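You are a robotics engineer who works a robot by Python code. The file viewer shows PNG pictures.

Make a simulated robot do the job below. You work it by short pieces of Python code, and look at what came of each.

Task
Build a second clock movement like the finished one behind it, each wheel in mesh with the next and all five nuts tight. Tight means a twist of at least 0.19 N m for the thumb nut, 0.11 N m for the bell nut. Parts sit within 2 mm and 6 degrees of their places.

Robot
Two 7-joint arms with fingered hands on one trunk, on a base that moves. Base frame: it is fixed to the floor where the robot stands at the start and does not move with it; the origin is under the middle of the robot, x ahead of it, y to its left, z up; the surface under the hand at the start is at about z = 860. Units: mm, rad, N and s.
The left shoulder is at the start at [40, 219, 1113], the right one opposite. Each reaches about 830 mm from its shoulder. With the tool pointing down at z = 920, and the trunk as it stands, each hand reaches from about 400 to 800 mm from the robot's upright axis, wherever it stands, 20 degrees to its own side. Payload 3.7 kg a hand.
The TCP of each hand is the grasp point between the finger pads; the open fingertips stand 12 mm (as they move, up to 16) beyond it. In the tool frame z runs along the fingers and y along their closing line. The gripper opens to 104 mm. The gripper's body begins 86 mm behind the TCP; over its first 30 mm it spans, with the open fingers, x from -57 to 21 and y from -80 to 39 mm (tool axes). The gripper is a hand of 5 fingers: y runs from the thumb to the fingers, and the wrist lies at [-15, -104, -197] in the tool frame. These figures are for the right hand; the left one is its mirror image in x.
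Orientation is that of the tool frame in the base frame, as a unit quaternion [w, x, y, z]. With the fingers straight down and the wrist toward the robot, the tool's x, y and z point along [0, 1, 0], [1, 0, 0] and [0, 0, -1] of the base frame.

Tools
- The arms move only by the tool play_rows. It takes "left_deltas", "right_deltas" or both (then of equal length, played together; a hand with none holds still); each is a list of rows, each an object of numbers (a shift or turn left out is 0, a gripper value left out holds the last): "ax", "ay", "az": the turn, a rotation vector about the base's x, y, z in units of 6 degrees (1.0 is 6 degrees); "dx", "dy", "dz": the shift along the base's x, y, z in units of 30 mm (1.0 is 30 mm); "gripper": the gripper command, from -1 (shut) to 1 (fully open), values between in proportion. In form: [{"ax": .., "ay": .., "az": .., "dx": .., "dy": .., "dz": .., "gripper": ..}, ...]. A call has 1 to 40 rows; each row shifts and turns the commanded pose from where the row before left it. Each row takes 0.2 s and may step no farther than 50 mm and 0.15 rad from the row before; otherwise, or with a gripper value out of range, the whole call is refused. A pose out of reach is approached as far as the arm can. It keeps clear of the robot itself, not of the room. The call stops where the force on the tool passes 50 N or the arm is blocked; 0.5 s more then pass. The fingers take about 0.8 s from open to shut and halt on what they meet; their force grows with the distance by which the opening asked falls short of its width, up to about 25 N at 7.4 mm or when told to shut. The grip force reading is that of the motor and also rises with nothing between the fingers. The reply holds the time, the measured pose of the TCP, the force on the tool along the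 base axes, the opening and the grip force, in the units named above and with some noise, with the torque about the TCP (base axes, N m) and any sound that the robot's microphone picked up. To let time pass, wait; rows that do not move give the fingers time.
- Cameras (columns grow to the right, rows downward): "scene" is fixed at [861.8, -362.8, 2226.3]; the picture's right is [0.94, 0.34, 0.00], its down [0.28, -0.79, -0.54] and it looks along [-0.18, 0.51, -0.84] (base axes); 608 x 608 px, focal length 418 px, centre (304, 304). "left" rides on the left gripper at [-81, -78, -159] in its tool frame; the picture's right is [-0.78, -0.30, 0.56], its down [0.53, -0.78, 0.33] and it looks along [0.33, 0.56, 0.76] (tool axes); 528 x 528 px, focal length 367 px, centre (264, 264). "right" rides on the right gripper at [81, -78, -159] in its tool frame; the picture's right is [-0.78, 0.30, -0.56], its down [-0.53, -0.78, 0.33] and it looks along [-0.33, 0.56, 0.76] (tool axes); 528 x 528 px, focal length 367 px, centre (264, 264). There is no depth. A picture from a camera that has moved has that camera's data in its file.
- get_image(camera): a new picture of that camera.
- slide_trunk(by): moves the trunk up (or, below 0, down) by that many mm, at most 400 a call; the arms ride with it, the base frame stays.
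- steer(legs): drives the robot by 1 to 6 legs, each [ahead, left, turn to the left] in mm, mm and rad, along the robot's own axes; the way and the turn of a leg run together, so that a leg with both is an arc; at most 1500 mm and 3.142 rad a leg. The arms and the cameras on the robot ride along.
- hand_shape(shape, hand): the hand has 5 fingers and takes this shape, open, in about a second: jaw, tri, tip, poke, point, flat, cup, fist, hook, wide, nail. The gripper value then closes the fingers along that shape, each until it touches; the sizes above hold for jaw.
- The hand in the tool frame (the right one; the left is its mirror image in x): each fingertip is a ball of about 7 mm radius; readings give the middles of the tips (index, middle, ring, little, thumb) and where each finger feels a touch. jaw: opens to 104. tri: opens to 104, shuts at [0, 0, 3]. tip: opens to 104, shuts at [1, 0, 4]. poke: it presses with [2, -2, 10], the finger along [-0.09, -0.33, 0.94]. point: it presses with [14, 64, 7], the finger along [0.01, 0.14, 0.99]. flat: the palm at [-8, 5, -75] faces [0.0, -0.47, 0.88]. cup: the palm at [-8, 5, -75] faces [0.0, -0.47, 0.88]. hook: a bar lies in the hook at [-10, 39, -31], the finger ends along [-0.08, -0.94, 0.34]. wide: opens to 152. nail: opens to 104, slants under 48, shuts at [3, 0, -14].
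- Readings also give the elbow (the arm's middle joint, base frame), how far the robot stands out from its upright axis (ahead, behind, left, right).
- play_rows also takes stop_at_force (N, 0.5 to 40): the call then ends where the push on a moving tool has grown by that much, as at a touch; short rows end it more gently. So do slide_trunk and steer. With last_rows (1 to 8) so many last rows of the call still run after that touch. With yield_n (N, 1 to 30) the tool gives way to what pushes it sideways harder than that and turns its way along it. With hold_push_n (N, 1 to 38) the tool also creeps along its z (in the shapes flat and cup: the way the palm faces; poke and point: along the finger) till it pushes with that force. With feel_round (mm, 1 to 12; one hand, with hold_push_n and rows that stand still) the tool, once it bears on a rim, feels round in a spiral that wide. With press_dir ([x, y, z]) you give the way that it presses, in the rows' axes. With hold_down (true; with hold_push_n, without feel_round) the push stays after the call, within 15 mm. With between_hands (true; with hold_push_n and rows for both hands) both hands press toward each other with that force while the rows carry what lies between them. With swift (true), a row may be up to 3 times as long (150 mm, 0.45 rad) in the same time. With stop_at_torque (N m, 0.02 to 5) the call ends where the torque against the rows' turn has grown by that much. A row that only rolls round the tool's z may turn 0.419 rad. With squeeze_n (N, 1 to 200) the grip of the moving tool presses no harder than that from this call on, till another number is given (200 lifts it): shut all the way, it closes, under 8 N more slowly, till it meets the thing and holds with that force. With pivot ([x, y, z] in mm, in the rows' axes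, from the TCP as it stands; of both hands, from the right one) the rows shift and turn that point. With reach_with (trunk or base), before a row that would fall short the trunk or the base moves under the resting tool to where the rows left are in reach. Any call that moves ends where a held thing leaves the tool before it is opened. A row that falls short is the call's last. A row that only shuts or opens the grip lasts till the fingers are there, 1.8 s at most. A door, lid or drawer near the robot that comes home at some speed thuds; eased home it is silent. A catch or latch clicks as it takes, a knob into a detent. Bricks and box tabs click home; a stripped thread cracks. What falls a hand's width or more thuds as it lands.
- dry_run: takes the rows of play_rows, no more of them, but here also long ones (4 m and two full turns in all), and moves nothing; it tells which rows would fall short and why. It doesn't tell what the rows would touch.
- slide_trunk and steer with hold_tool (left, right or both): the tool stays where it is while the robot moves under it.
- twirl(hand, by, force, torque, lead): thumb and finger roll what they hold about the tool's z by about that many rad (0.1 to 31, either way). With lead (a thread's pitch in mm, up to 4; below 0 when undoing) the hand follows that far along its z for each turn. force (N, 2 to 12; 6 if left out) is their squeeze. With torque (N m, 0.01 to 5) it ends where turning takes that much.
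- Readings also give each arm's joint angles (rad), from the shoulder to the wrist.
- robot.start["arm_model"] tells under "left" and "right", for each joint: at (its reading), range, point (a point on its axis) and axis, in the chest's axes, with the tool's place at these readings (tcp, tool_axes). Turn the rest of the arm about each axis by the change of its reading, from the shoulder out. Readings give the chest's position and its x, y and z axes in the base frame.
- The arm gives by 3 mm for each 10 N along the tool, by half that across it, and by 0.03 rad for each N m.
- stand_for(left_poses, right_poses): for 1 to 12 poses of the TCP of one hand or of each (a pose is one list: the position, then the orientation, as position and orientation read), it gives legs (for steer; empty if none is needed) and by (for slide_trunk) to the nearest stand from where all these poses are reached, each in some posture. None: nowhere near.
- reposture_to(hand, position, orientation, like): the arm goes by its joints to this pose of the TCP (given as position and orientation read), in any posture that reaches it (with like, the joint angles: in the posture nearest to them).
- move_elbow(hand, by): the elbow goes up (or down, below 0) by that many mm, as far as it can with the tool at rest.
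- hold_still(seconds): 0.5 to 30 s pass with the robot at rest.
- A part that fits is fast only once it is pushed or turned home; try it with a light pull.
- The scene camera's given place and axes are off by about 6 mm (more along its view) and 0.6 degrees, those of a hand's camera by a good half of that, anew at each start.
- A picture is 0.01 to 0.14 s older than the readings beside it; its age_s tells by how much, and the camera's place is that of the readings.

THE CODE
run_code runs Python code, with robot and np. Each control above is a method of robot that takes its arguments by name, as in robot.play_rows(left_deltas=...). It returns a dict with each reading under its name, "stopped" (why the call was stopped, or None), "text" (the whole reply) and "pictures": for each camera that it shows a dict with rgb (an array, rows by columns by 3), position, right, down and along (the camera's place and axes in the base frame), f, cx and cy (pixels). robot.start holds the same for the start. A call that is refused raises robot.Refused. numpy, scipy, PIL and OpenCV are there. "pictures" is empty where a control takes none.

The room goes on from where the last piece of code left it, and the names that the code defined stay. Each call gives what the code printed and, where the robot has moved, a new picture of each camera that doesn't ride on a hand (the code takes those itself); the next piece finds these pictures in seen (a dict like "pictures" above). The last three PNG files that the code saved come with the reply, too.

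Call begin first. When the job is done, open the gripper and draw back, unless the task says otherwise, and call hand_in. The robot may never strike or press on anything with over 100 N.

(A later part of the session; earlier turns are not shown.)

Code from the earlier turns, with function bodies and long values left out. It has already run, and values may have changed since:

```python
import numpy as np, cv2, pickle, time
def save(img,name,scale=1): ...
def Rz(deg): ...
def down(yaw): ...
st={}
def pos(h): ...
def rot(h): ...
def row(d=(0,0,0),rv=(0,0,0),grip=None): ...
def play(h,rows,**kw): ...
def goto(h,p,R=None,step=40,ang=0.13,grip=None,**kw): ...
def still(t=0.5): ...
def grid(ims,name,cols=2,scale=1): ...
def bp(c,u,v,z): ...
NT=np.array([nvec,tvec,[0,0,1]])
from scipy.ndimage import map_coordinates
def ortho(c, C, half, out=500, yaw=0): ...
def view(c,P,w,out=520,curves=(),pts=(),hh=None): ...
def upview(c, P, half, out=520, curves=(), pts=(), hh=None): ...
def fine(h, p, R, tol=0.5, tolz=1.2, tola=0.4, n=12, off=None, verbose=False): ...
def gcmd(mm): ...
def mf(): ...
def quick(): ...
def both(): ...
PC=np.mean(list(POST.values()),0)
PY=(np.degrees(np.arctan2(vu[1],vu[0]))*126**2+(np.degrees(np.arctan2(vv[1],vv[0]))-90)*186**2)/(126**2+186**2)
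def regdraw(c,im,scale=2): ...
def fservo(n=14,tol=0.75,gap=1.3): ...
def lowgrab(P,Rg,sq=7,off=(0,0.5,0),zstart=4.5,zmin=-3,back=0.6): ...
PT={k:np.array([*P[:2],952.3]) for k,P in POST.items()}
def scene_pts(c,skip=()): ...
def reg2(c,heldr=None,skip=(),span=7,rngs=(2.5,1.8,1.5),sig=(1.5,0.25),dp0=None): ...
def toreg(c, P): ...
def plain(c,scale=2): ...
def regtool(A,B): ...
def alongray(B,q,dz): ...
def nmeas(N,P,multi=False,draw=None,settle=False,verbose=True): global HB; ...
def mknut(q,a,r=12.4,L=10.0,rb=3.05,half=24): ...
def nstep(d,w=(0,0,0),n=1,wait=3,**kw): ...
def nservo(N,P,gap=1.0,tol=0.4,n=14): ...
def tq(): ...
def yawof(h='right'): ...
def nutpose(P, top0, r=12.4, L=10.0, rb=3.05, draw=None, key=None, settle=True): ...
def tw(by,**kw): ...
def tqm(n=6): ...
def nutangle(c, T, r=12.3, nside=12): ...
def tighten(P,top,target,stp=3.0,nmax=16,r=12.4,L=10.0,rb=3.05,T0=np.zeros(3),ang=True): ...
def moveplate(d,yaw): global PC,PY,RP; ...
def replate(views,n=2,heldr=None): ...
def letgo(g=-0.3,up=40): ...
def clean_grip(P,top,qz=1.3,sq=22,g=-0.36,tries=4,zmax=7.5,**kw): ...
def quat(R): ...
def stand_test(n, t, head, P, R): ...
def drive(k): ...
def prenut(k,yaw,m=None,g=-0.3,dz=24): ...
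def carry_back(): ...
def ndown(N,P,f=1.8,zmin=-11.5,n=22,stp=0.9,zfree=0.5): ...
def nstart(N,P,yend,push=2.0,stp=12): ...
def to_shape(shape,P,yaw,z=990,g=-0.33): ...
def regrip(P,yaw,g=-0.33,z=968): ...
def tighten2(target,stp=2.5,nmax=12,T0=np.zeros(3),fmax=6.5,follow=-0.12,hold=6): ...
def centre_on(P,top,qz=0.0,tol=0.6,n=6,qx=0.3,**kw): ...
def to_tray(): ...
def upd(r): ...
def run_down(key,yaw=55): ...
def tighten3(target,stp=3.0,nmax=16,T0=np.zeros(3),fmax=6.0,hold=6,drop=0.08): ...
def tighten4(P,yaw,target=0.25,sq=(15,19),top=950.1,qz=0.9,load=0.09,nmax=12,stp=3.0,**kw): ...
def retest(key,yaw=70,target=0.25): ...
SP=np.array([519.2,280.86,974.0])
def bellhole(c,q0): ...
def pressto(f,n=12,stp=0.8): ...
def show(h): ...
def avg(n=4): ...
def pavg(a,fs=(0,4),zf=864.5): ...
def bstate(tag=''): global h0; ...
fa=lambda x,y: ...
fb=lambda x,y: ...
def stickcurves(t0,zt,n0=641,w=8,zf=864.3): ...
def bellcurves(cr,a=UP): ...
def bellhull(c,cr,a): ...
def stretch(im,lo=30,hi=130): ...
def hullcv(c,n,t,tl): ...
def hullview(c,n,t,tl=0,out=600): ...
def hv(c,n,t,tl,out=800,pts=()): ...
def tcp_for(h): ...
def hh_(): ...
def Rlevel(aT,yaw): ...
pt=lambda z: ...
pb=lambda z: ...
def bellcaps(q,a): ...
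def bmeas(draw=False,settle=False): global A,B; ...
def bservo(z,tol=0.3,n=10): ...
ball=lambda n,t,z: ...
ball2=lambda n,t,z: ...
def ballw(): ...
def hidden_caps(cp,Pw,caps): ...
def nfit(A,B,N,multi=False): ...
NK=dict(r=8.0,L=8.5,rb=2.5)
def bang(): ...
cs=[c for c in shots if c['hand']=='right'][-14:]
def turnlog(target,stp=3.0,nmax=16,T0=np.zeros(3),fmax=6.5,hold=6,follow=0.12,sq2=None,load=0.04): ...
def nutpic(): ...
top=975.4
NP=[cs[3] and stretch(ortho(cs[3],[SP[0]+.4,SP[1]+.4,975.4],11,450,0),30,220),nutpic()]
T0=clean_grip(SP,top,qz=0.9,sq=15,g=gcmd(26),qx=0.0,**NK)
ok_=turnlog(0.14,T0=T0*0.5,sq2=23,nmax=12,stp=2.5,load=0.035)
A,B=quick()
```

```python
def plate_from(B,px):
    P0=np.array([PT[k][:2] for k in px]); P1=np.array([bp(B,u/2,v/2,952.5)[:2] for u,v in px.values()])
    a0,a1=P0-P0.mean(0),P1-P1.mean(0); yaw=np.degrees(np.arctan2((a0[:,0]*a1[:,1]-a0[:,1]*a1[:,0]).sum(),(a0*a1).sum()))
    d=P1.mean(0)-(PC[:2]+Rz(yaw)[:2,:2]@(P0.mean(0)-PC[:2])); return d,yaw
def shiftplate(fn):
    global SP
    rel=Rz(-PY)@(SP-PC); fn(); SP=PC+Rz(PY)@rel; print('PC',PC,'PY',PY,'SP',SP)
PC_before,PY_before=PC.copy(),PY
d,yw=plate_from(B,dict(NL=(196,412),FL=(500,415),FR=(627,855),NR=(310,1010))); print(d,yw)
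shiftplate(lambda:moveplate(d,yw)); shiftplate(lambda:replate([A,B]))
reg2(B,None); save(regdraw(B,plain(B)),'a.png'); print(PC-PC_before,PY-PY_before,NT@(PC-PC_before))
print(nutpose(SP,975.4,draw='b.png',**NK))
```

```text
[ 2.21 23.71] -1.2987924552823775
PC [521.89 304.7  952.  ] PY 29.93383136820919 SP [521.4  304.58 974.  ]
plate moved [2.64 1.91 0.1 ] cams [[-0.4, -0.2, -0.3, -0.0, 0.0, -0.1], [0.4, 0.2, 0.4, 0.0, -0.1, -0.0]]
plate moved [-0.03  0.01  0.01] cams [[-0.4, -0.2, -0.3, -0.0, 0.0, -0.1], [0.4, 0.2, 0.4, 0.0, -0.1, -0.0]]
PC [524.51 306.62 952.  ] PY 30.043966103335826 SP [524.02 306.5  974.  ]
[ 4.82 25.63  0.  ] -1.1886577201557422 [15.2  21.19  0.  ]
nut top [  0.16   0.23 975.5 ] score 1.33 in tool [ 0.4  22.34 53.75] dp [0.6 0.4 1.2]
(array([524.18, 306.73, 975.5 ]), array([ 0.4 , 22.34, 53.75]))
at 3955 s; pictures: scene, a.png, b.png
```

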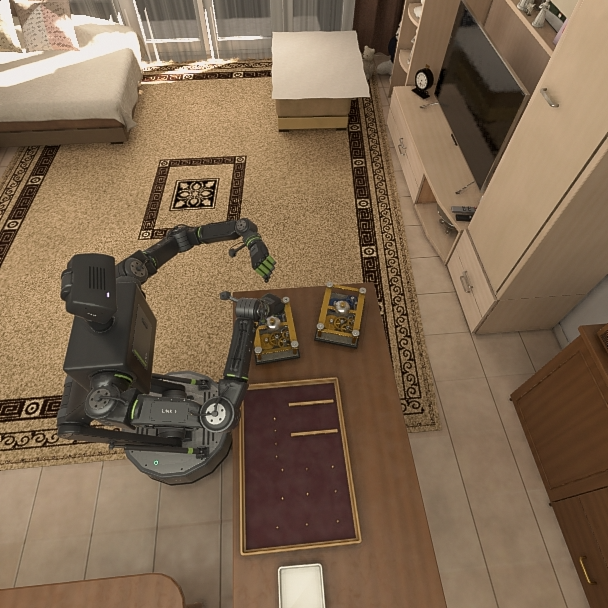

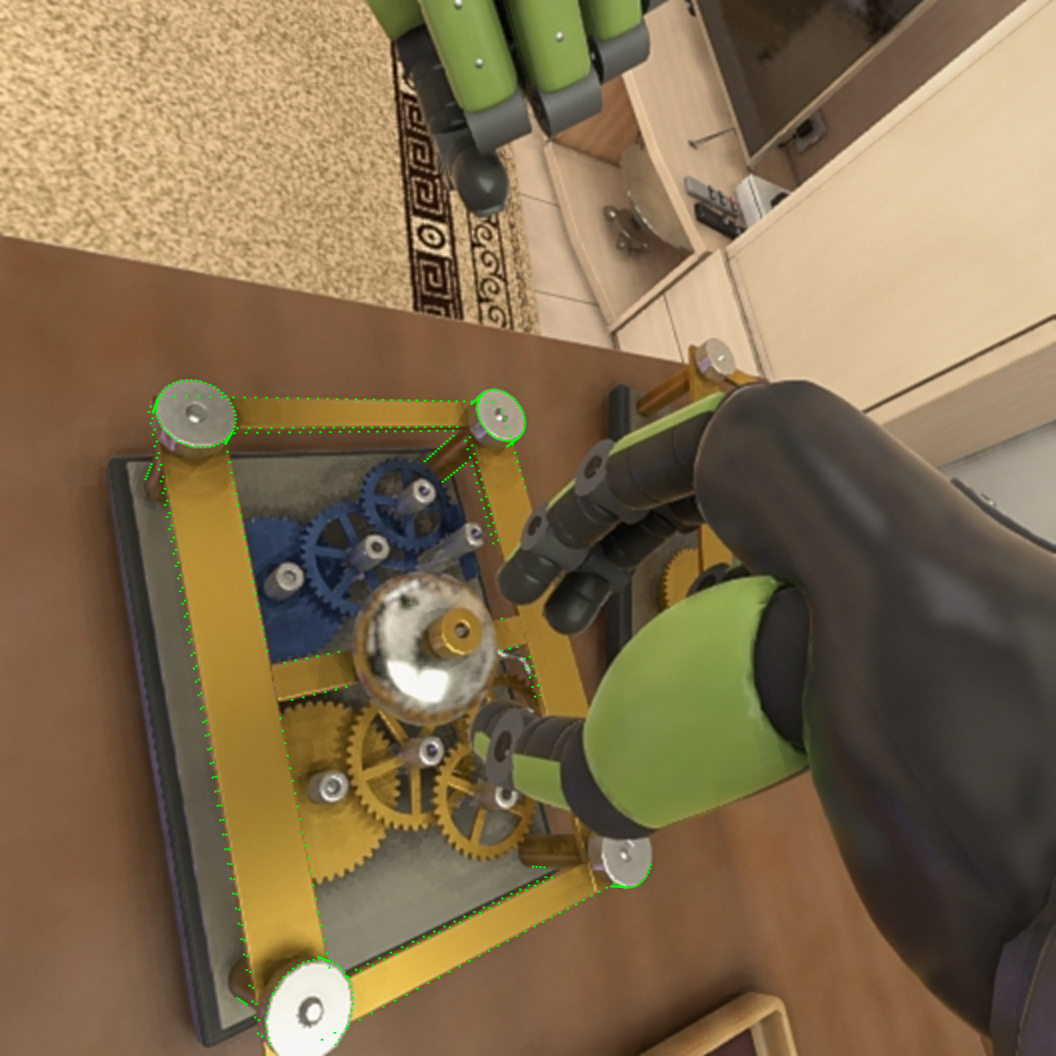

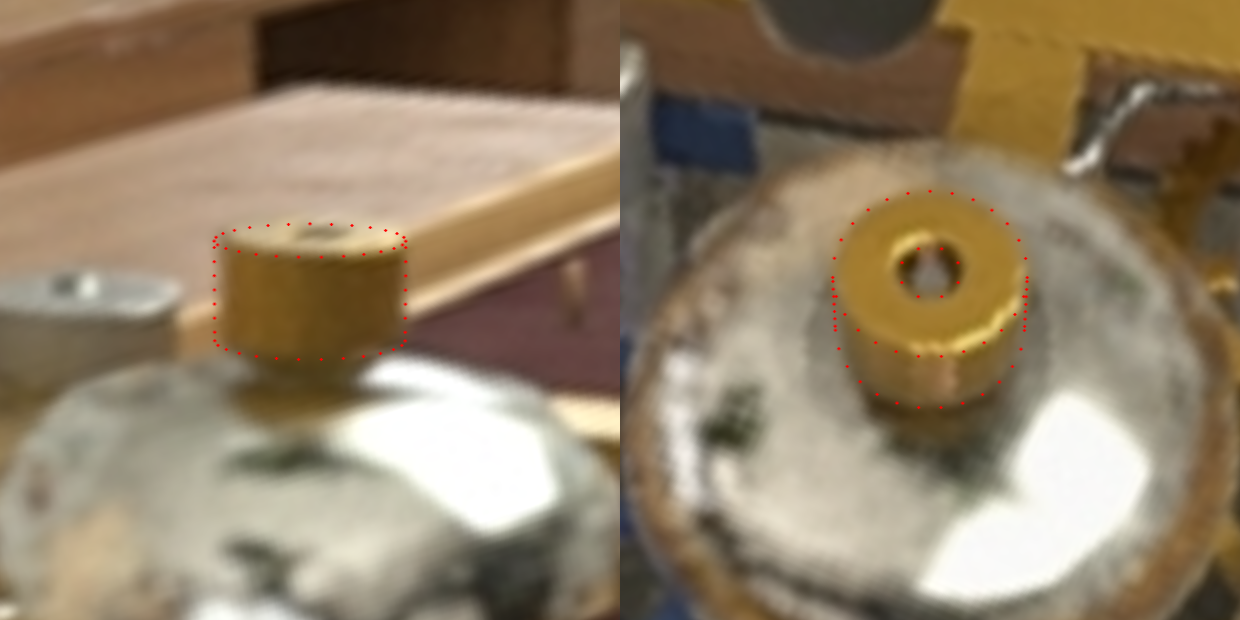

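```python
def saferelease():
    ft=np.array(st['right_fingertips'])
    if st['right_finger_gap']<7 or ft[0,1]<4:
        print('popped: rising shut'); play('right',[row(),row()],squeeze_n=2); play('right',[row([0,0,2])]*9,stop_at_force=6)
    play('right',[row(grip=gcmd(26)),row()],squeeze_n=200)
def safecentre(qz=0.2,qx=0.0,qy=0.3,tol=0.45,n=7):
    for i in range(n):
        T,q=nutpose(SP,975.4,settle=(i==0),**NK); d=rot('right')@(q-[qx,qy,qz])
        if abs(T[2]-975.4)>1 or np.linalg.norm(T[:2]-SP[:2])>1.5: raise RuntimeError('nut not where expected')
        if np.linalg.norm(d[:2])<tol and abs(d[2])<0.6: return q
        k=int(np.ceil(np.linalg.norm(d)/4)); g=1.0 if k>1 else 0.65
        r=play('right',[row(g*d/k)]*k+[row()]*3,stop_at_force=3)
        if r['stopped']: raise RuntimeError('bump')
    return q
def tiprun(yaw,target=0.14,sq=(13,20),stp=2.5,nmax=12,qz=0.2):
    if pos('right')[2]<990: play('right',[row([0,0,4])]*4,stop_at_force=4)
    goto('right',[SP[0],SP[1],994],down(yaw),step=8,ang=0.1); q=safecentre(qz); T0,Ff=tqm(8); print('zero',T0,Ff)
    play('right',[row(grip=-1)]+[row()]*5,squeeze_n=sq[0]); play('right',[row(),row()],squeeze_n=sq[1]); T_,F=tqm(3); print('gripped',st['right_finger_force'],st['right_touch'],T_,rot('right').T@F)
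    best=0; res=False
    for i in range(nmax):
        R=rot('right'); cor=R[:,1]*np.clip(0.15*(R.T@F)[1],-.5,.5)
        rr=play('right',[row(cor,[0,0,np.radians(-stp)])]+[row()]*1)
        T_,F=tqm(3); tz=(T_-T0*.5)[2]; ft=np.array(st['right_fingertips']); Ft=rot('right').T@F
        print('yaw %.1f Tz %.3f'%(yawof(),tz),'Ftool',Ft,'gf',st['right_finger_force'],'gap',st['right_finger_gap'],ft[[0,4]].tolist(),[st['right_touch'][j] for j in (0,4)])
        if rr['stopped'] or abs(Ft[0])>4.5 or abs(Ft[1])>6.5 or st['right_finger_gap']<8 or tz<best-0.07: print('slip or side force'); break
        best=max(best,tz)
        if tz>target:
            T_,F=tqm(8); print('  held Tz %.3f'%(T_-T0*.5)[2],rot('right').T@F,st['right_touch'])
            if (T_-T0*.5)[2]>target-0.012: res=True; break
    saferelease(); return res
upd(robot.hand_shape(shape='tip',hand='right')); play('right',[row(grip=gcmd(26)),row()],squeeze_n=200)
goto('right',[SP[0],SP[1],1010],down(80),step=10)
print(tiprun(80))
```

```text
nut top [  0.47   0.11 975.41] score 1.30 in tool [-0.02  2.69 21.26] dp [ 1.8 -0.3  0.9]
nut top [ -0.07  -0.08 975.75] score 1.26 in tool [ 1.7  -0.97  0.59] dp [-0.5 -0.8  0.2]
nut top [  0.3    0.24 975.58] score 1.31 in tool [0.16 0.22 1.36] dp [ 0.2 -0.8  0.3]
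nut top [  0.33   0.24 975.53] score 1.33 in tool [-0.21  0.15  1.11] dp [ 0.1 -0.7  0.2]
nut top [  0.26   0.19 975.58] score 1.33 in tool [ 0.1  -0.74 -0.41] dp [ 0.5 -0.1  0.4]
nut top [  0.36   0.26 975.45] score 1.32 in tool [-0.11 -0.1  -0.61] dp [ 0.5 -0.1  0.5]
nut top [  0.25   0.16 975.55] score 1.32 in tool [0.55 0.43 0.43] dp [0.6 0.7 0.7]
zero [ 0.   -0.01  0.01] [-0.01  0.04  0.01]
gripped 20.3 [[1.1, 7.3, 3.3], None, None, None, [0.0, -8.7, 2.8]] [ 0.04  0.01 -0.01] [1.04 0.15 0.5 ]
yaw 78.0 Tz 0.018 Ftool [-0.3  -1.23  0.18] gf 20.0 gap 9.9 [[2.1, 9.7, 4.4], [-0.1, -14.5, 1.2]] [[1.2, 7.5, 3.7], [-0.4, -8.9, 2.6]]
yaw 75.3 Tz 0.047 Ftool [-1.1  -1.57  0.36] gf 20.0 gap 9.9 [[2.1, 9.7, 4.4], [0.2, -13.9, 2.9]] [[0.3, 8.0, 3.5], [-0.6, -9.4, 3.3]]
STOPPED: stopped in row 2 (right hand): the held thing left the tool; the commanded pose is now the measured one
yaw 73.1 Tz 0.001 Ftool [1.2  1.65 0.6 ] gf 20.3 gap 1.9 [[1.0, 8.0, 2.3], [7.9, 3.5, -0.5]] [[0.3, 8.0, 3.5], [-0.6, -9.4, 3.3]]
slip or side force
popped: rising shut
False
at 3987 s; pictures: scene
```

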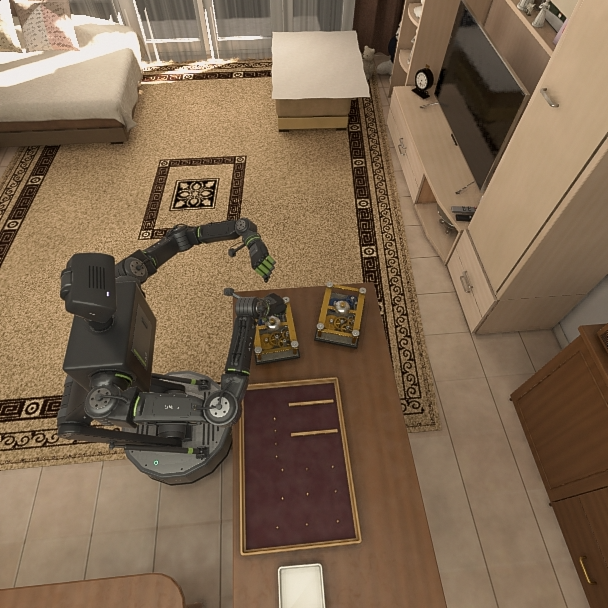

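```python
play('right',[row([0,0,4])]*6,stop_at_force=4); A,B=both(); PCa=PC.copy(); shiftplate(lambda:replate([A,B])); print(PC-PCa,PC-PC_before)
print(nutpose(SP,975.4,draw='b.png',**NK)); save(plain(B),'a.png')
```

```text
plate moved [-0.6  -0.39  0.  ] cams [[-0.3, -0.1, -0.1, -0.0, 0.0, -0.0], [0.3, 0.1, 0.3, 0.0, -0.1, -0.0]]
plate moved [ 0.   -0.02  0.  ] cams [[-0.3, -0.1, -0.1, -0.0, 0.0, -0.0], [0.3, 0.1, 0.3, 0.0, -0.1, -0.0]]
PC [523.91 306.22 952.  ] PY 30.05000089701776 SP [523.42 306.09 974.  ]
[-0.6 -0.4  0. ] [ 4.22 25.22  0.  ]
nut top [  0.58  -0.15 975.48] score 1.27 in tool [-8.22 -1.22 46.11] dp [0.5 0.2 0.8]
(array([524.01, 305.94, 975.48]), array([-8.22, -1.22, 46.11]))
at 3989 s; pictures: scene, b.png, a.png
```

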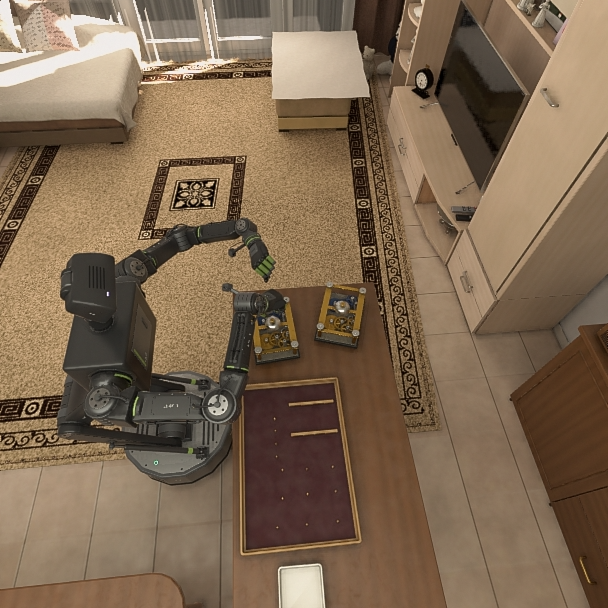

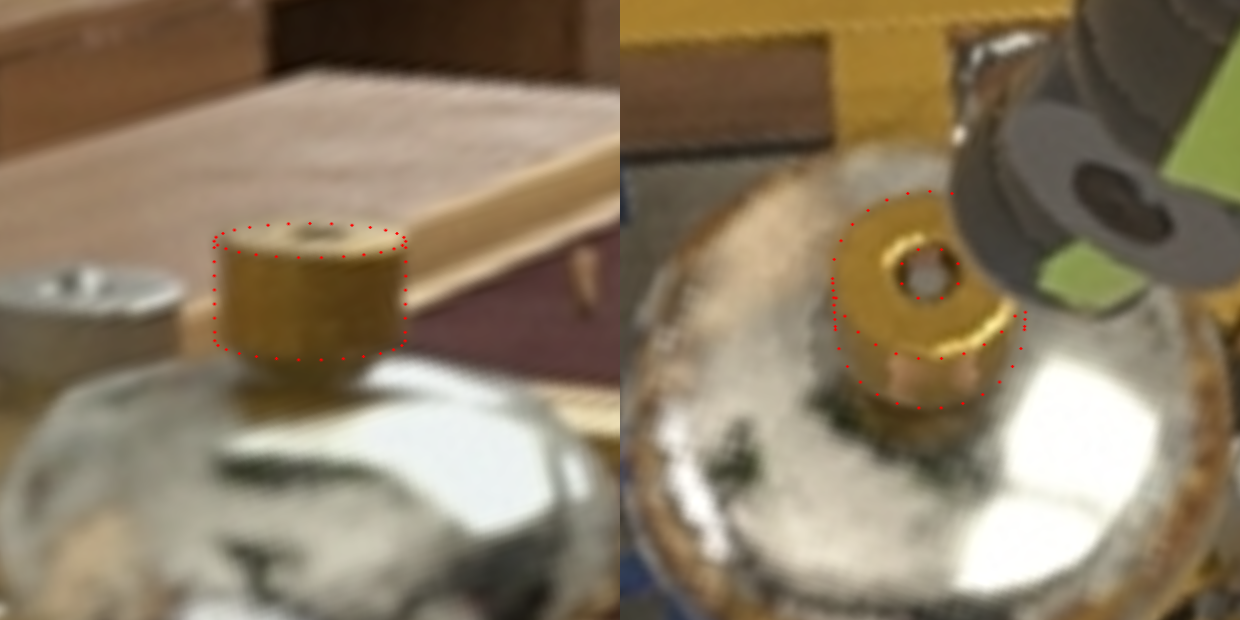

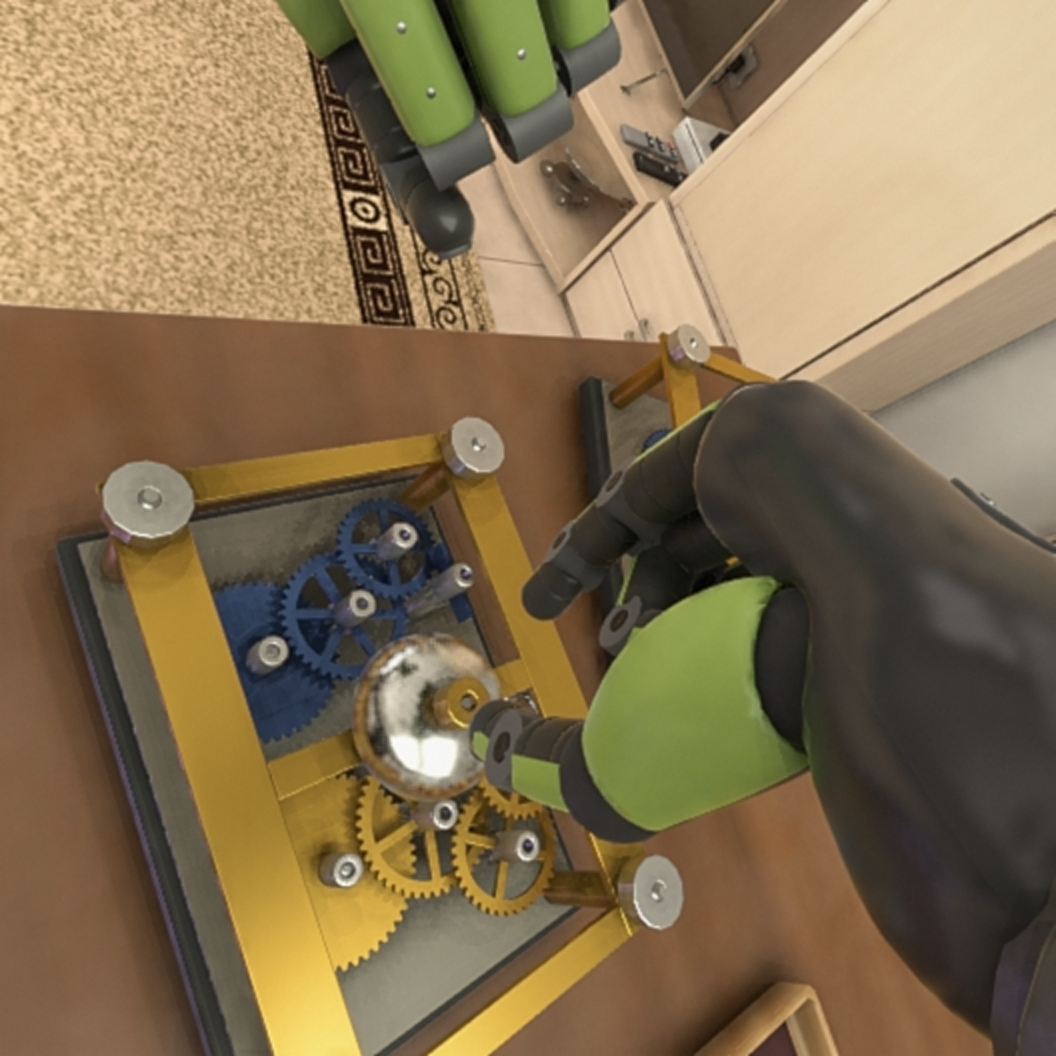

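```python
def trirun(yaw,target=0.13,sq=(15,19),stp=2.0,nmax=14,qz=0.4,load=0.04):
    if pos('right')[2]<990: play('right',[row([0,0,4])]*4,stop_at_force=4)
    goto('right',[SP[0],SP[1],994],down(yaw),step=8,ang=0.1)
    for tr in range(4):
        q=safecentre(qz,qx=-0.2,qy=0.6); T0,Ff=tqm(8)
        play('right',[row(grip=-1)]+[row()]*6,squeeze_n=sq[0]); ft=np.array(st['right_fingertips']); t=st['right_touch']; T_,F=tqm(2)
        print('zero',T0,Ff,'gripped',st['right_finger_force'],ft[[0,1,4]].tolist(),t,F)
        if abs(ft[0,1]-ft[1,1])<2.2 and min(ft[0,1],ft[1,1])>6.5 and all(t[j] is not None and t[j][2]<6.5 for j in(0,1,4)): break
        saferelease()
        if pos('right')[2]>985: return None
    else: return None
    best=0; res=False; up=False
    for i in range(nmax):
        R=rot('right'); cor=R[:,1]*np.clip(0.12*(R.T@F)[1],-.4,.4)
        rr=play('right',[row(cor,[0,0,np.radians(-stp)])]+[row()]*1)
        T_,F=tqm(3); tz=(T_-T0*.5)[2]; ft=np.array(st['right_fingertips']); Ft=rot('right').T@F
        print('yaw %.1f Tz %.3f'%(yawof(),tz),'Ftool',Ft,'gf',st['right_finger_force'],ft[[0,1,4]].tolist(),[st['right_touch'][j] for j in (0,1,4)])
        if rr['stopped'] or np.linalg.norm(Ft[:2])>5.5 or min(ft[0,1],ft[1,1])<5.3 or tz<best-0.07: print('slip or side force'); break
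        best=max(best,tz)
        if tz>load and not up: play('right',[row(),row()],squeeze_n=sq[1]); up=True
        if tz>target:
            T_,F=tqm(10); print('  held Tz %.3f'%(T_-T0*.5)[2],rot('right').T@F,st['right_touch'])
            if (T_-T0*.5)[2]>target-0.005: res=True; A,B=quick(); save(upview(A,SP+[0,0,-5],26,900),'b.png'); break
    saferelease(); return res
def saferelease():
    ft=np.array(st['right_fingertips']); ys=ft[[0,1],1] if st['right_shape']=='tri' else ft[[0],1]
    if ys.min()<3.5 or ft[4,1]>-9:
        print('popped: rising shut'); play('right',[row(),row()],squeeze_n=2); play('right',[row([0,0,2])]*9,stop_at_force=8)
    play('right',[row(grip=gcmd(26)),row()],squeeze_n=200)
upd(robot.hand_shape(shape='tri',hand='right')); play('right',[row(grip=gcmd(26)),row()],squeeze_n=200)
goto('right',[SP[0],SP[1],1010],down(80),step=10)
print(trirun(80))
```

```text
nut top [  0.34   0.23 975.54] score 1.30 in tool [ 1.36  0.75 20.46] dp [ 0.3 -1.2 -0.5]
nut top [  0.48   0.34 975.36] score 1.29 in tool [-1.64 -0.14  0.32] dp [-0.3 -1.2 -0. ]
nut top [  0.49   0.36 975.41] score 1.29 in tool [-0.84 -0.18  1.01] dp [ 0.7 -0.8 -0.4]
nut top [  0.45   0.41 975.31] score 1.29 in tool [0.35 0.01 0.55] dp [ 0.9 -0.3  0.5]
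nut top [  0.48   0.38 975.37] score 1.29 in tool [-0.    0.35  0.38] dp [ 0.9 -0.2  0.6]
zero [ 0.01 -0.   -0.  ] [ 0.11 -0.15 -0.17] gripped 15.3 [[9.9, 7.1, 3.4], [-9.3, 6.8, 4.3], [-0.1, -13.6, 3.1]] [[5.5, 5.2, 6.8], [-6.0, 3.6, 4.4], None, None, [0.3, -9.5, 2.5]] [-0.85  1.6   2.9 ]
nut top [  0.42   0.37 975.38] score 1.29 in tool [-0.09  0.49  0.16] dp [ 0.8 -0.2  0.5]
zero [ 0.   -0.    0.01] [0.09 0.14 0.16] gripped 15.3 [[7.9, 7.8, 4.5], [-8.7, 8.7, 2.9], [0.5, -13.2, 3.9]] [[5.1, 6.4, 5.9], [-5.8, 5.5, 3.1], None, None, [0.4, -7.8, 2.5]] [-1.45 -0.5   1.9 ]
yaw 78.1 Tz 0.011 Ftool [ 2.6  -0.11 -1.23] gf 14.8 [[7.9, 7.8, 4.5], [-8.7, 8.7, 2.9], [0.5, -13.2, 3.9]] [[5.5, 5.2, 5.5], [-4.8, 5.8, 3.5], [0.1, -7.9, 3.6]]
yaw 76.0 Tz 0.028 Ftool [ 4.26 -1.55 -2.76] gf 15.2 [[7.9, 7.8, 4.5], [-8.7, 8.7, 2.9], [0.5, -13.2, 3.9]] [[5.4, 7.6, 6.6], [-4.5, 6.2, 3.9], [-1.0, -7.5, 3.1]]
yaw 73.8 Tz 0.018 Ftool [ 4.73 -2.21 -0.88] gf 15.3 [[7.9, 7.8, 4.5], [-8.7, 8.7, 2.9], [-1.4, -12.2, 3.2]] [[4.7, 6.2, 6.7], [-6.7, 5.4, 3.0], [-1.1, -7.9, 2.7]]
yaw 71.8 Tz 0.051 Ftool [ 3.98 -2.19 -1.  ] gf 15.1 [[8.8, 8.1, 4.6], [-8.7, 8.7, 2.9], [-1.4, -12.2, 3.2]] [[5.1, 6.1, 6.2], [-6.2, 6.1, 3.3], [-0.1, -7.4, 2.7]]
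yaw 70.1 Tz 0.071 Ftool [ 4.64 -2.15 -1.14] gf 19.2 [[8.6, 8.1, 4.5], [-9.7, 7.7, 3.5], [-1.4, -12.2, 3.2]] [[5.5, 6.0, 5.7], [-6.8, 4.5, 2.6], [-0.8, -8.7, 2.1]]
yaw 68.2 Tz -0.006 Ftool [ 1.22 -0.63 -1.37] gf 18.7 [[9.6, 7.5, 4.4], [-9.4, 8.7, 3.3], [-1.0, -12.4, 2.3]] [[6.5, 6.4, 5.8], [-6.6, 4.7, 3.2], [-0.2, -8.2, 2.1]]
slip or side force
False
at 4023 s; pictures: scene
```

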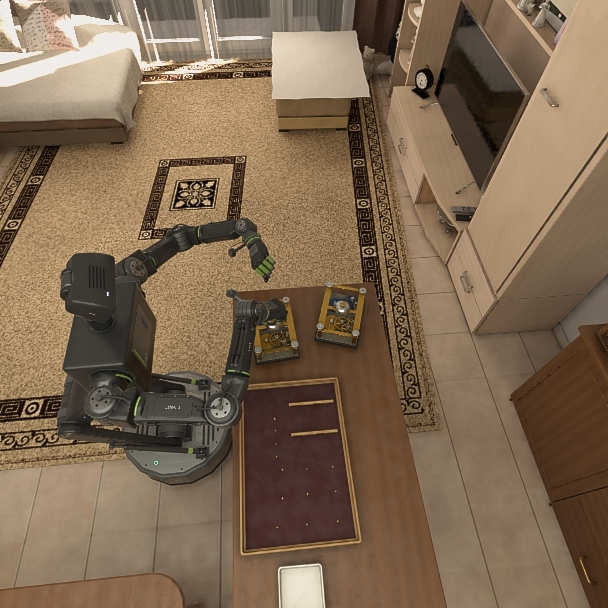

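```python
def trigrip(yaw,sq=15,qz=0.9):
    if pos('right')[2]<990: play('right',[row([0,0,4])]*4,stop_at_force=4)
    goto('right',[SP[0],SP[1],994],down(yaw),step=8,ang=0.1)
    for tr in range(4):
        q=safecentre(qz,qx=-0.2,qy=0.6); T0,Ff=tqm(8)
        play('right',[row(grip=-1)]+[row()]*6,squeeze_n=sq); ft=np.array(st['right_fingertips']); t=st['right_touch']; F=mf()
        print('zero',T0,Ff,'gripped',st['right_finger_force'],ft[[0,1,4]].tolist(),t,F)
        if abs(ft[0,1]-ft[1,1])<2.2 and min(ft[0,1],ft[1,1])>6.5 and all(t[j] is not None and t[j][2]<6.5 for j in(0,1,4)): return T0
        saferelease()
        if pos('right')[2]>985: return None
def fastturn(T0,deg=18,per=3.0,lim=0.14,sq=18):
    rr=play('right',[row([0,0,0],[0,0,np.radians(-per)])]*int(round(deg/per)),stop_at_torque=lim,squeeze_n=sq); ts=[tq()[2]]
    for i in range(6): upd(robot.play_rows(right_deltas=[row()])); ts.append(tq()[2])
    ft=np.array(st['right_fingertips']); F=np.array(st['right_ft_force'])
    print('yaw %.1f'%yawof(),'Tz',np.round(ts,2),'mean %.3f'%(np.mean(ts)-T0[2]*.5),'Ftool',rot('right').T@F,'gf',st['right_finger_force'],ft[[0,1,4]].tolist(),[st['right_touch'][j] for j in (0,1,4)])
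    return np.mean(ts)-T0[2]*.5,np.linalg.norm(F[:2])<5.5 and min(ft[0,1],ft[1,1])>5.3
T0=trigrip(80)
if T0 is not None:
    tz,good=fastturn(T0,18)
    if good and tz<0.13: tz,good=fastturn(T0,15,lim=max(0.04,0.145-max(tz,0)))
    A,B=quick(); save(upview(A,SP+[0,0,-5],26,900),'b.png')
    saferelease()
```

```text
nut top [  0.41   0.2  975.46] score 1.30 in tool [ 0.94  0.13 19.65] dp [ 0.  -0.2  0.8]
nut top [  0.48   0.42 975.35] score 1.30 in tool [-0.44  1.16  0.86] dp [-0.1 -2.3  0.5]
nut top [  0.49   0.41 975.32] score 1.29 in tool [-0.33  1.14  0.92] dp [-0.  -2.3  0.6]
nut top [  0.5    0.36 975.32] score 1.30 in tool [-0.37  1.1   0.97] dp [-0.  -2.3  0.5]
nut top [  0.46   0.36 975.37] score 1.29 in tool [-0.35  1.08  0.91] dp [-0.  -2.3  0.5]
nut top [  0.43   0.38 975.37] score 1.30 in tool [-0.67  0.01  1.06] dp [-0.6 -2.1 -0.2]
nut top [  0.46   0.39 975.37] score 1.29 in tool [-0.68  0.02  1.05] dp [-0.5 -2.1 -0.2]
zero [0.01 0.   0.  ] [0.11 0.17 0.15] gripped 14.8 [[9.0, 7.2, 3.5], [-7.9, 10.2, 3.3], [-0.2, -12.9, 3.4]] [[5.8, 5.6, 6.1], [-5.5, 5.7, 3.8], None, None, [-0.6, -8.0, 2.6]] [-0.77 -0.42  0.13]
nut top [  0.54   0.45 975.26] score 1.28 in tool [-1.02  1.15  1.28] dp [ 0.3 -1.7  1.5]
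nut top [  0.48   0.35 975.36] score 1.29 in tool [-0.16  1.13  1.92] dp [-0.6 -0.8  1. ]
nut top [  0.5    0.35 975.37] score 1.30 in tool [0.03 0.34 0.47] dp [0.3 0.  0.1]
zero [0.   0.01 0.  ] [-0.17 -0.1   0.3 ] gripped 14.8 [[8.4, 7.7, 3.9], [-8.6, 9.5, 2.7], [0.3, -12.1, 3.2]] [[6.6, 6.4, 5.1], [-6.1, 5.2, 2.6], None, None, [0.0, -7.9, 2.7]] [-0.98 -0.64  1.11]
yaw 62.1 Tz [0.05 0.02 0.05 0.07 0.05 0.07 0.02] mean 0.045 Ftool [ 3.23  6.33 -0.58] gf 18.3 [[8.0, 5.1, 2.7], [-9.5, 6.3, 1.5], [11.4, -0.1, -1.4]] [None, [-6.3, 1.6, 2.0], [6.8, 1.0, -0.2]]
popped: rising shut
STOPPED: stopped in row 8 (right hand): the held thing left the tool; the commanded pose is now the measured one
at 4056 s; pictures: scene, b.png
```

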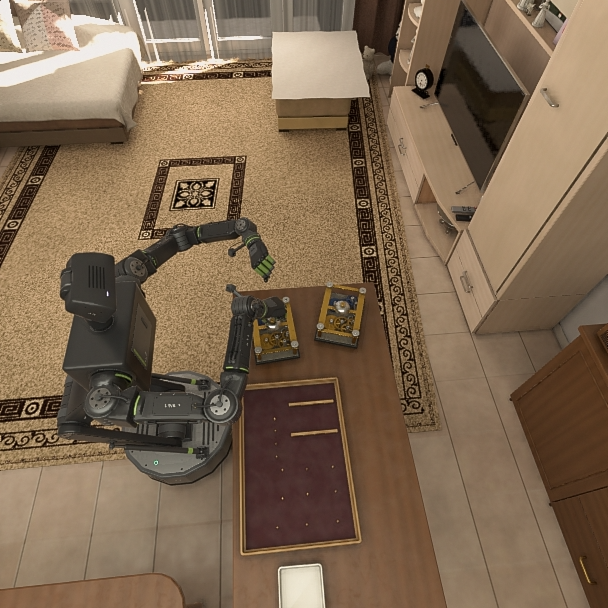

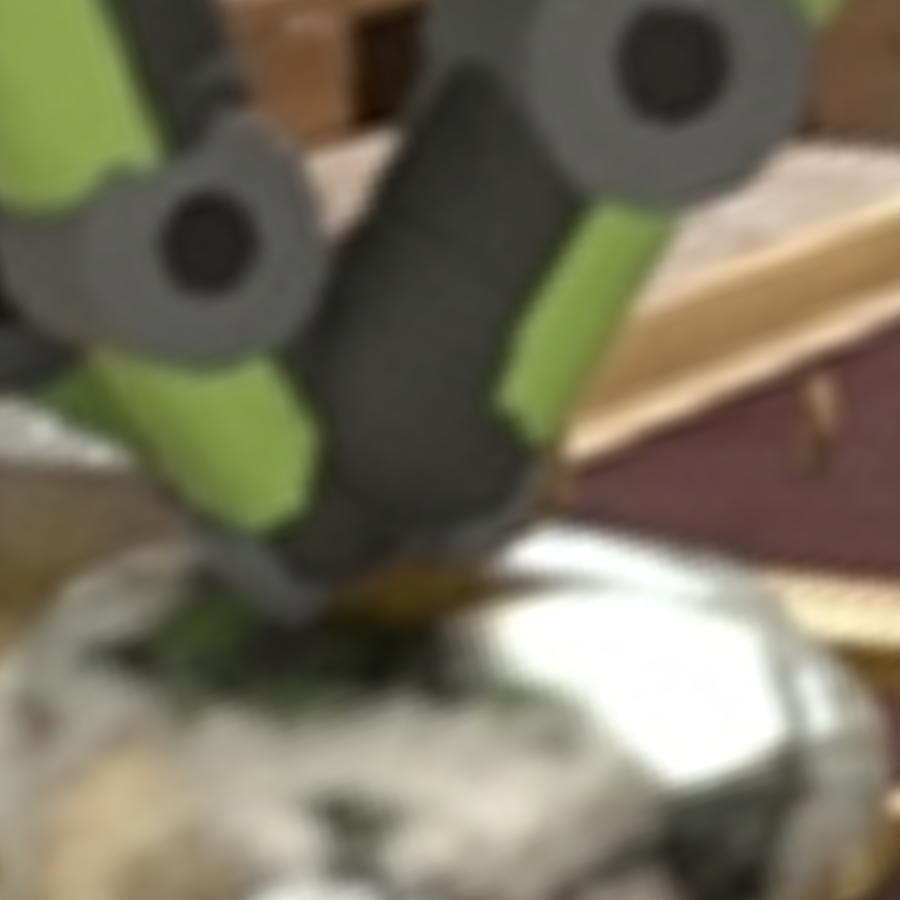

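```python
play('right',[row([0,0,4])]*4,stop_at_force=4); A,B=both(); PCa=PC.copy(); shiftplate(lambda:replate([A,B],n=1)); print(PC-PCa)
def trigrip(yaw,sq=15,qz=0.9,qx=0.8):
    if pos('right')[2]<990: play('right',[row([0,0,4])]*4,stop_at_force=4)
    goto('right',[SP[0],SP[1],max(994,pos('right')[2])],down(yaw),step=8,ang=0.1)
    for tr in range(4):
        q=safecentre(qz,qx=qx,qy=0.6,tol=0.55); T0,Ff=tqm(8)
        play('right',[row(grip=-1)]+[row()]*6,squeeze_n=sq); ft=np.array(st['right_fingertips']); t=st['right_touch']; F=mf()
        print('zero',T0,Ff,'gripped',st['right_finger_force'],ft[[0,1,4]].tolist(),t,rot('right').T@F)
        if -0.8<ft[0,1]-ft[1,1]<3.5 and min(ft[0,1],ft[1,1])>6.0 and all(t[j] is not None and t[j][2]<6.8 for j in(0,1,4)): return T0
        saferelease()
        if pos('right')[2]>985: return None
def steerturn(T0,target=0.13,stp=3.0,nmax=12,sq2=18.5,load=0.04,fx0=-1.0):
    best=0; up=False; Ft=rot('right').T@mf()
    for i in range(nmax):
        R=rot('right'); cor=R[:,1]*np.clip(0.12*Ft[1],-.4,.4)+R[:,0]*np.clip(-0.2*(Ft[0]-fx0),-.6,.4)
        rr=play('right',[row(cor,[0,0,np.radians(-stp)])]+[row()]*1)
        T_,F=tqm(3); tz=(T_-T0*.5)[2]; ft=np.array(st['right_fingertips']); Ft=rot('right').T@F
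        print('yaw %.1f Tz %.3f'%(yawof(),tz),'Ftool',Ft,'gf',st['right_finger_force'],ft[[0,1,4]].tolist(),[st['right_touch'][j] for j in (0,1,4)])
        if rr['stopped'] or np.linalg.norm(Ft[:2])>6 or min(ft[0,1],ft[1,1])<5.0 or tz<best-0.07: print('slip or side force'); return False
        best=max(best,tz)
        if tz>load and not up: play('right',[row()],squeeze_n=sq2); up=True
        if tz>target:
            T_,F=tqm(10); print('  held Tz %.3f'%(T_-T0*.5)[2],rot('right').T@F,st['right_touch'])
            if (T_-T0*.5)[2]>target-0.005: A,B=quick(); save(upview(A,SP+[0,0,-5],26,900),'b.png'); return True
    return False
T0=trigrip(80)
if T0 is not None: print(steerturn(T0)); saferelease()
```

```text
plate moved [0.78 1.94 0.03] cams [[-0.1, -0.1, 0.5, -0.1, -0.1, -0.0], [0.1, 0.1, 0.1, 0.0, -0.0, -0.0]]
PC [524.69 308.16 952.  ] PY 30.08254531281904 SP [524.2  308.03 974.  ]
[0.78 1.94 0.  ]
nut top [  0.54  -0.03 975.42] score 1.29 in tool [-1.87 -2.24 28.72] dp [0.9 1.  1.5]
nut top [  0.46   0.3  975.41] score 1.30 in tool [ 0.84  1.72 -0.17] dp [ 0.5  1.8 -0.2]
nut top [  0.42   0.28 975.41] score 1.29 in tool [1.21 0.84 1.56] dp [ 1.2  0.5 -0.2]
nut top [  0.53   0.27 975.42] score 1.31 in tool [0.94 1.38 1.15] dp [ 1.2  0.5 -0.1]
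nut top [  0.48   0.35 975.37] score 1.30 in tool [1.33 0.57 0.76] dp [0.1 1.  0.7]
zero [-0.01 -0.01  0.  ] [ 0.14 -0.04 -0.04] gripped 10.6 [[8.7, 9.4, 4.8], [-9.3, 6.2, 3.4], [-0.1, -12.7, 3.1]] [[5.5, 7.4, 6.4], [-5.4, 3.4, 3.2], None, None, [0.2, -8.1, 2.8]] [ 0.05 -0.46 -0.89]
yaw 77.3 Tz 0.019 Ftool [ 0.08 -2.82 -1.14] gf 14.4 [[9.5, 8.8, 4.7], [-9.1, 6.7, 2.9], [-1.5, -13.6, 3.4]] [[6.8, 7.7, 6.0], [-6.0, 4.3, 3.0], [-0.2, -7.9, 2.7]]
yaw 74.4 Tz 0.053 Ftool [ 3.75 -3.3  -0.59] gf 15.5 [[8.3, 8.6, 4.0], [-8.8, 7.8, 2.7], [-1.5, -13.6, 3.4]] [[5.3, 6.8, 4.4], [-5.9, 4.5, 3.0], [-0.8, -7.8, 2.9]]
yaw 71.2 Tz 0.063 Ftool [ 3.08 -2.24 -1.29] gf 19.2 [[7.5, 9.3, 3.4], [-9.3, 7.1, 2.9], [-1.5, -13.6, 3.4]] [[5.7, 6.2, 5.5], [-6.8, 3.8, 4.5], [-1.4, -8.3, 3.3]]
yaw 68.2 Tz 0.069 Ftool [ 4.09 -0.02 -0.35] gf 18.6 [[8.8, 9.1, 5.0], [-9.3, 7.1, 2.9], [-1.5, -13.6, 3.4]] [[6.3, 5.5, 4.6], [-5.6, 4.7, 3.2], [0.6, -8.4, 3.5]]
yaw 65.3 Tz 0.016 Ftool [ 0.83 -4.24  0.98] gf 18.6 [[11.5, 8.1, 3.6], [-9.6, 4.3, 1.9], [-1.1, -11.0, 1.4]] [[8.5, 6.5, 6.2], [-5.3, 2.8, 2.9], [-0.6, -6.5, 1.8]]
slip or side force
False
at 4081 s; pictures: scene
```

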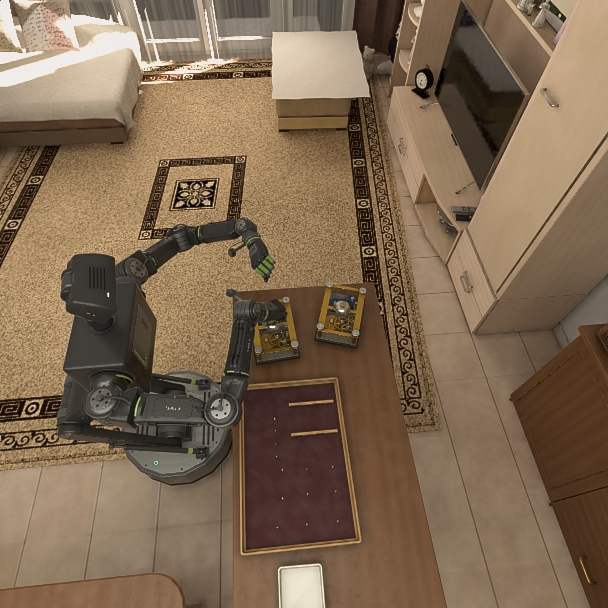

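```python
def nutstack(n=6,yaw=80):
    if pos('right')[2]<990: play('right',[row([0,0,4])]*4,stop_at_force=4)
    play('right',[row(grip=gcmd(60))],squeeze_n=200)
    p=np.array([SP[0],SP[1],992.]); goto('right',p,down(yaw),step=8,ang=0.1); fine('right',p,down(yaw),tol=0.8,n=4); acc=[]
    for i in range(n):
        play('right',[row(np.array([np.cos(i*2.1),np.sin(i*2.1),0])*0.8),row(),row(),row()])
        A,B=quick(); qt=B['rR'].T@(np.array([SP[0],SP[1],975.4])-B['rp']); reg2(B,(qt+[0,0,3],qt+[0,0,6],10.5))
        acc.append(ortho(B,[SP[0]+.4,SP[1]+.3,975.4],11,440,PY-30).astype(np.float32))
    ref=acc[0].mean(-1); out=[acc[0]]; m=np.zeros((440,440),np.uint8); cv2.circle(m,(220,220),175,255,-1)
    for a_ in acc[1:]:
        W=np.eye(2,3,dtype=np.float32); _,W=cv2.findTransformECC(ref,a_.mean(-1),W,cv2.MOTION_TRANSLATION,(3,50,1e-5),m,5); out.append(cv2.warpAffine(a_,W,(440,440),flags=cv2.INTER_LINEAR+cv2.WARP_INVERSE_MAP))
    play('right',[row(grip=gcmd(26))]); return np.mean(out,0)
def polar(im): 
    th=np.radians(np.arange(0,360,0.25)); r=np.arange(5.5,10,0.025)*20
    return np.stack([map_coordinates(im[...,k],[219.5-r[:,None]*np.sin(th),219.5+r[:,None]*np.cos(th)],order=1) for k in range(3)],-1)[::-1]
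NS=[nutstack()]; save(stretch(NS[0],30,220),'a.png',2); save(stretch(polar(NS[0]),30,220),'b.png')
```

```text
at 4095 s; pictures: scene, a.png, b.png
```

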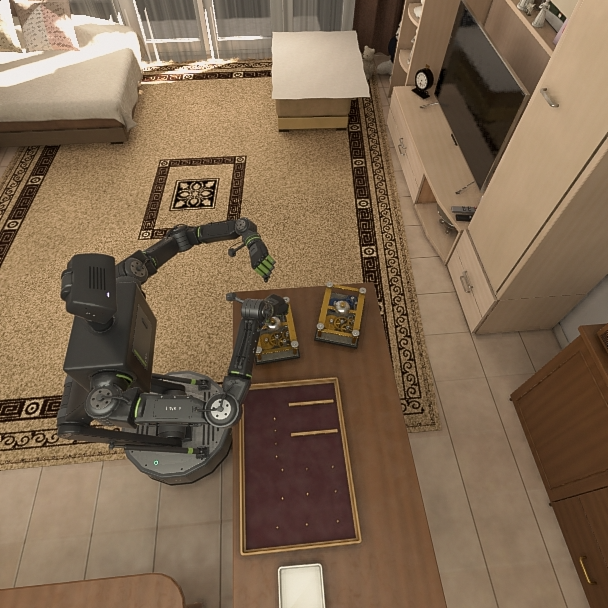

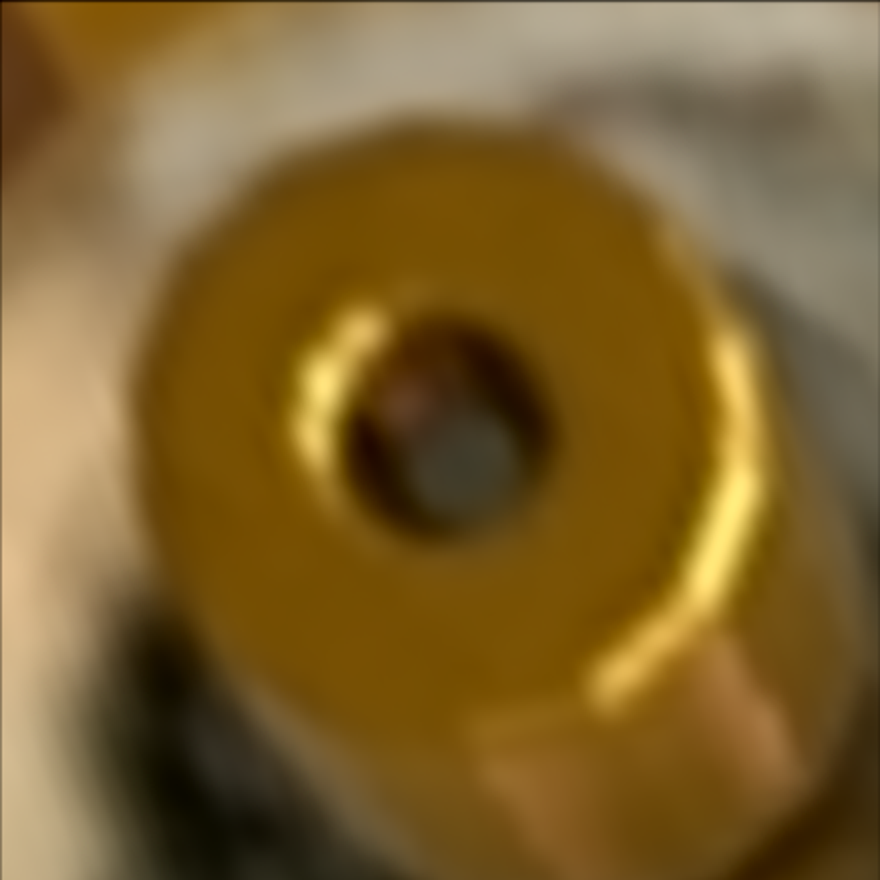

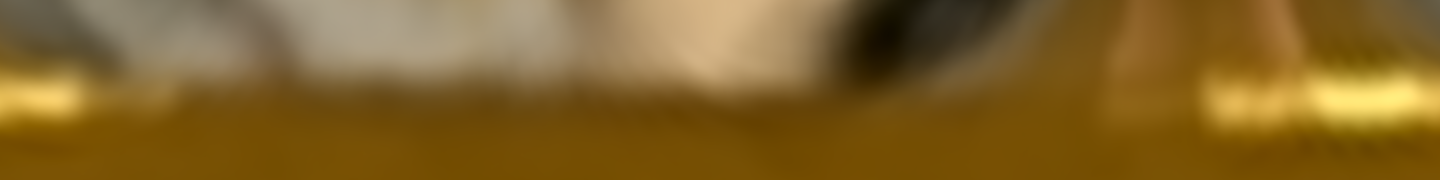

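```python
goto('right',[SP[0],SP[1],1015],down(80),step=10); upd(robot.hand_shape(shape='nail',hand='right')); play('right',[row(grip=gcmd(21)),row(),row()],squeeze_n=200); a_=avg(3); print(a_['T'],a_['G'])
goto('right',[SP[0],SP[1],984],down(80),step=6,stop_at_force=3)
q=safecentre(qz=-9.0,qx=float(a_['T'][[0,4],0].mean()),qy=float(a_['T'][[0,4],1].mean()),tol=0.55); T0,Ff=tqm(8); print(T0,Ff)
A,B=quick(); im0=upview(A,SP+[0,0,0],26,800)
play('right',[row(grip=-1)]+[row()]*6,squeeze_n=12); Fz=Ff; a_=avg(2); print(a_['T'][[0,4]],a_['C'][[0,4]],a_['G'],rot('right').T@a_['F'])
A,B=quick(); grid([im0,upview(A,SP+[0,0,0],26,800)],'a.png'); save(view(B,SP,50,800),'b.png')
```

```text
[[  3.2  17.4 -14.5]
 [ -8.5  -3.7 -47.6]
 [-24.8  -7.3 -55. ]
 [-36.4  -7.5 -60.5]
 [  3.3 -17.5 -14.6]] [21.5   0.07]
nut top [  0.59  -0.   975.55] score 1.26 in tool [ 0.31 -0.51  9.05] dp [0.4 0.1 1.2]
nut top [  0.15   0.03 975.77] score 1.26 in tool [ 3.21  0.69 -9.3 ] dp [0.5 0.8 1.1]
nut top [  0.19  -0.02 975.69] score 1.27 in tool [ 3.48 -0.16 -9.57] dp [1.  1.5 0.3]
[-0.   -0.01 -0.  ] [-0.35  0.01  0.41]
[[  2.4  11.9 -12.6]
 [  2.7 -13.8 -15.5]] [[ 2.    7.25 -7.9 ]
 [ 2.95 -9.05 -8.5 ]] [ 9.8 12.1] [ 0.07  0.7  -2.75]
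at 4112 s; pictures: scene, a.png, b.png
```

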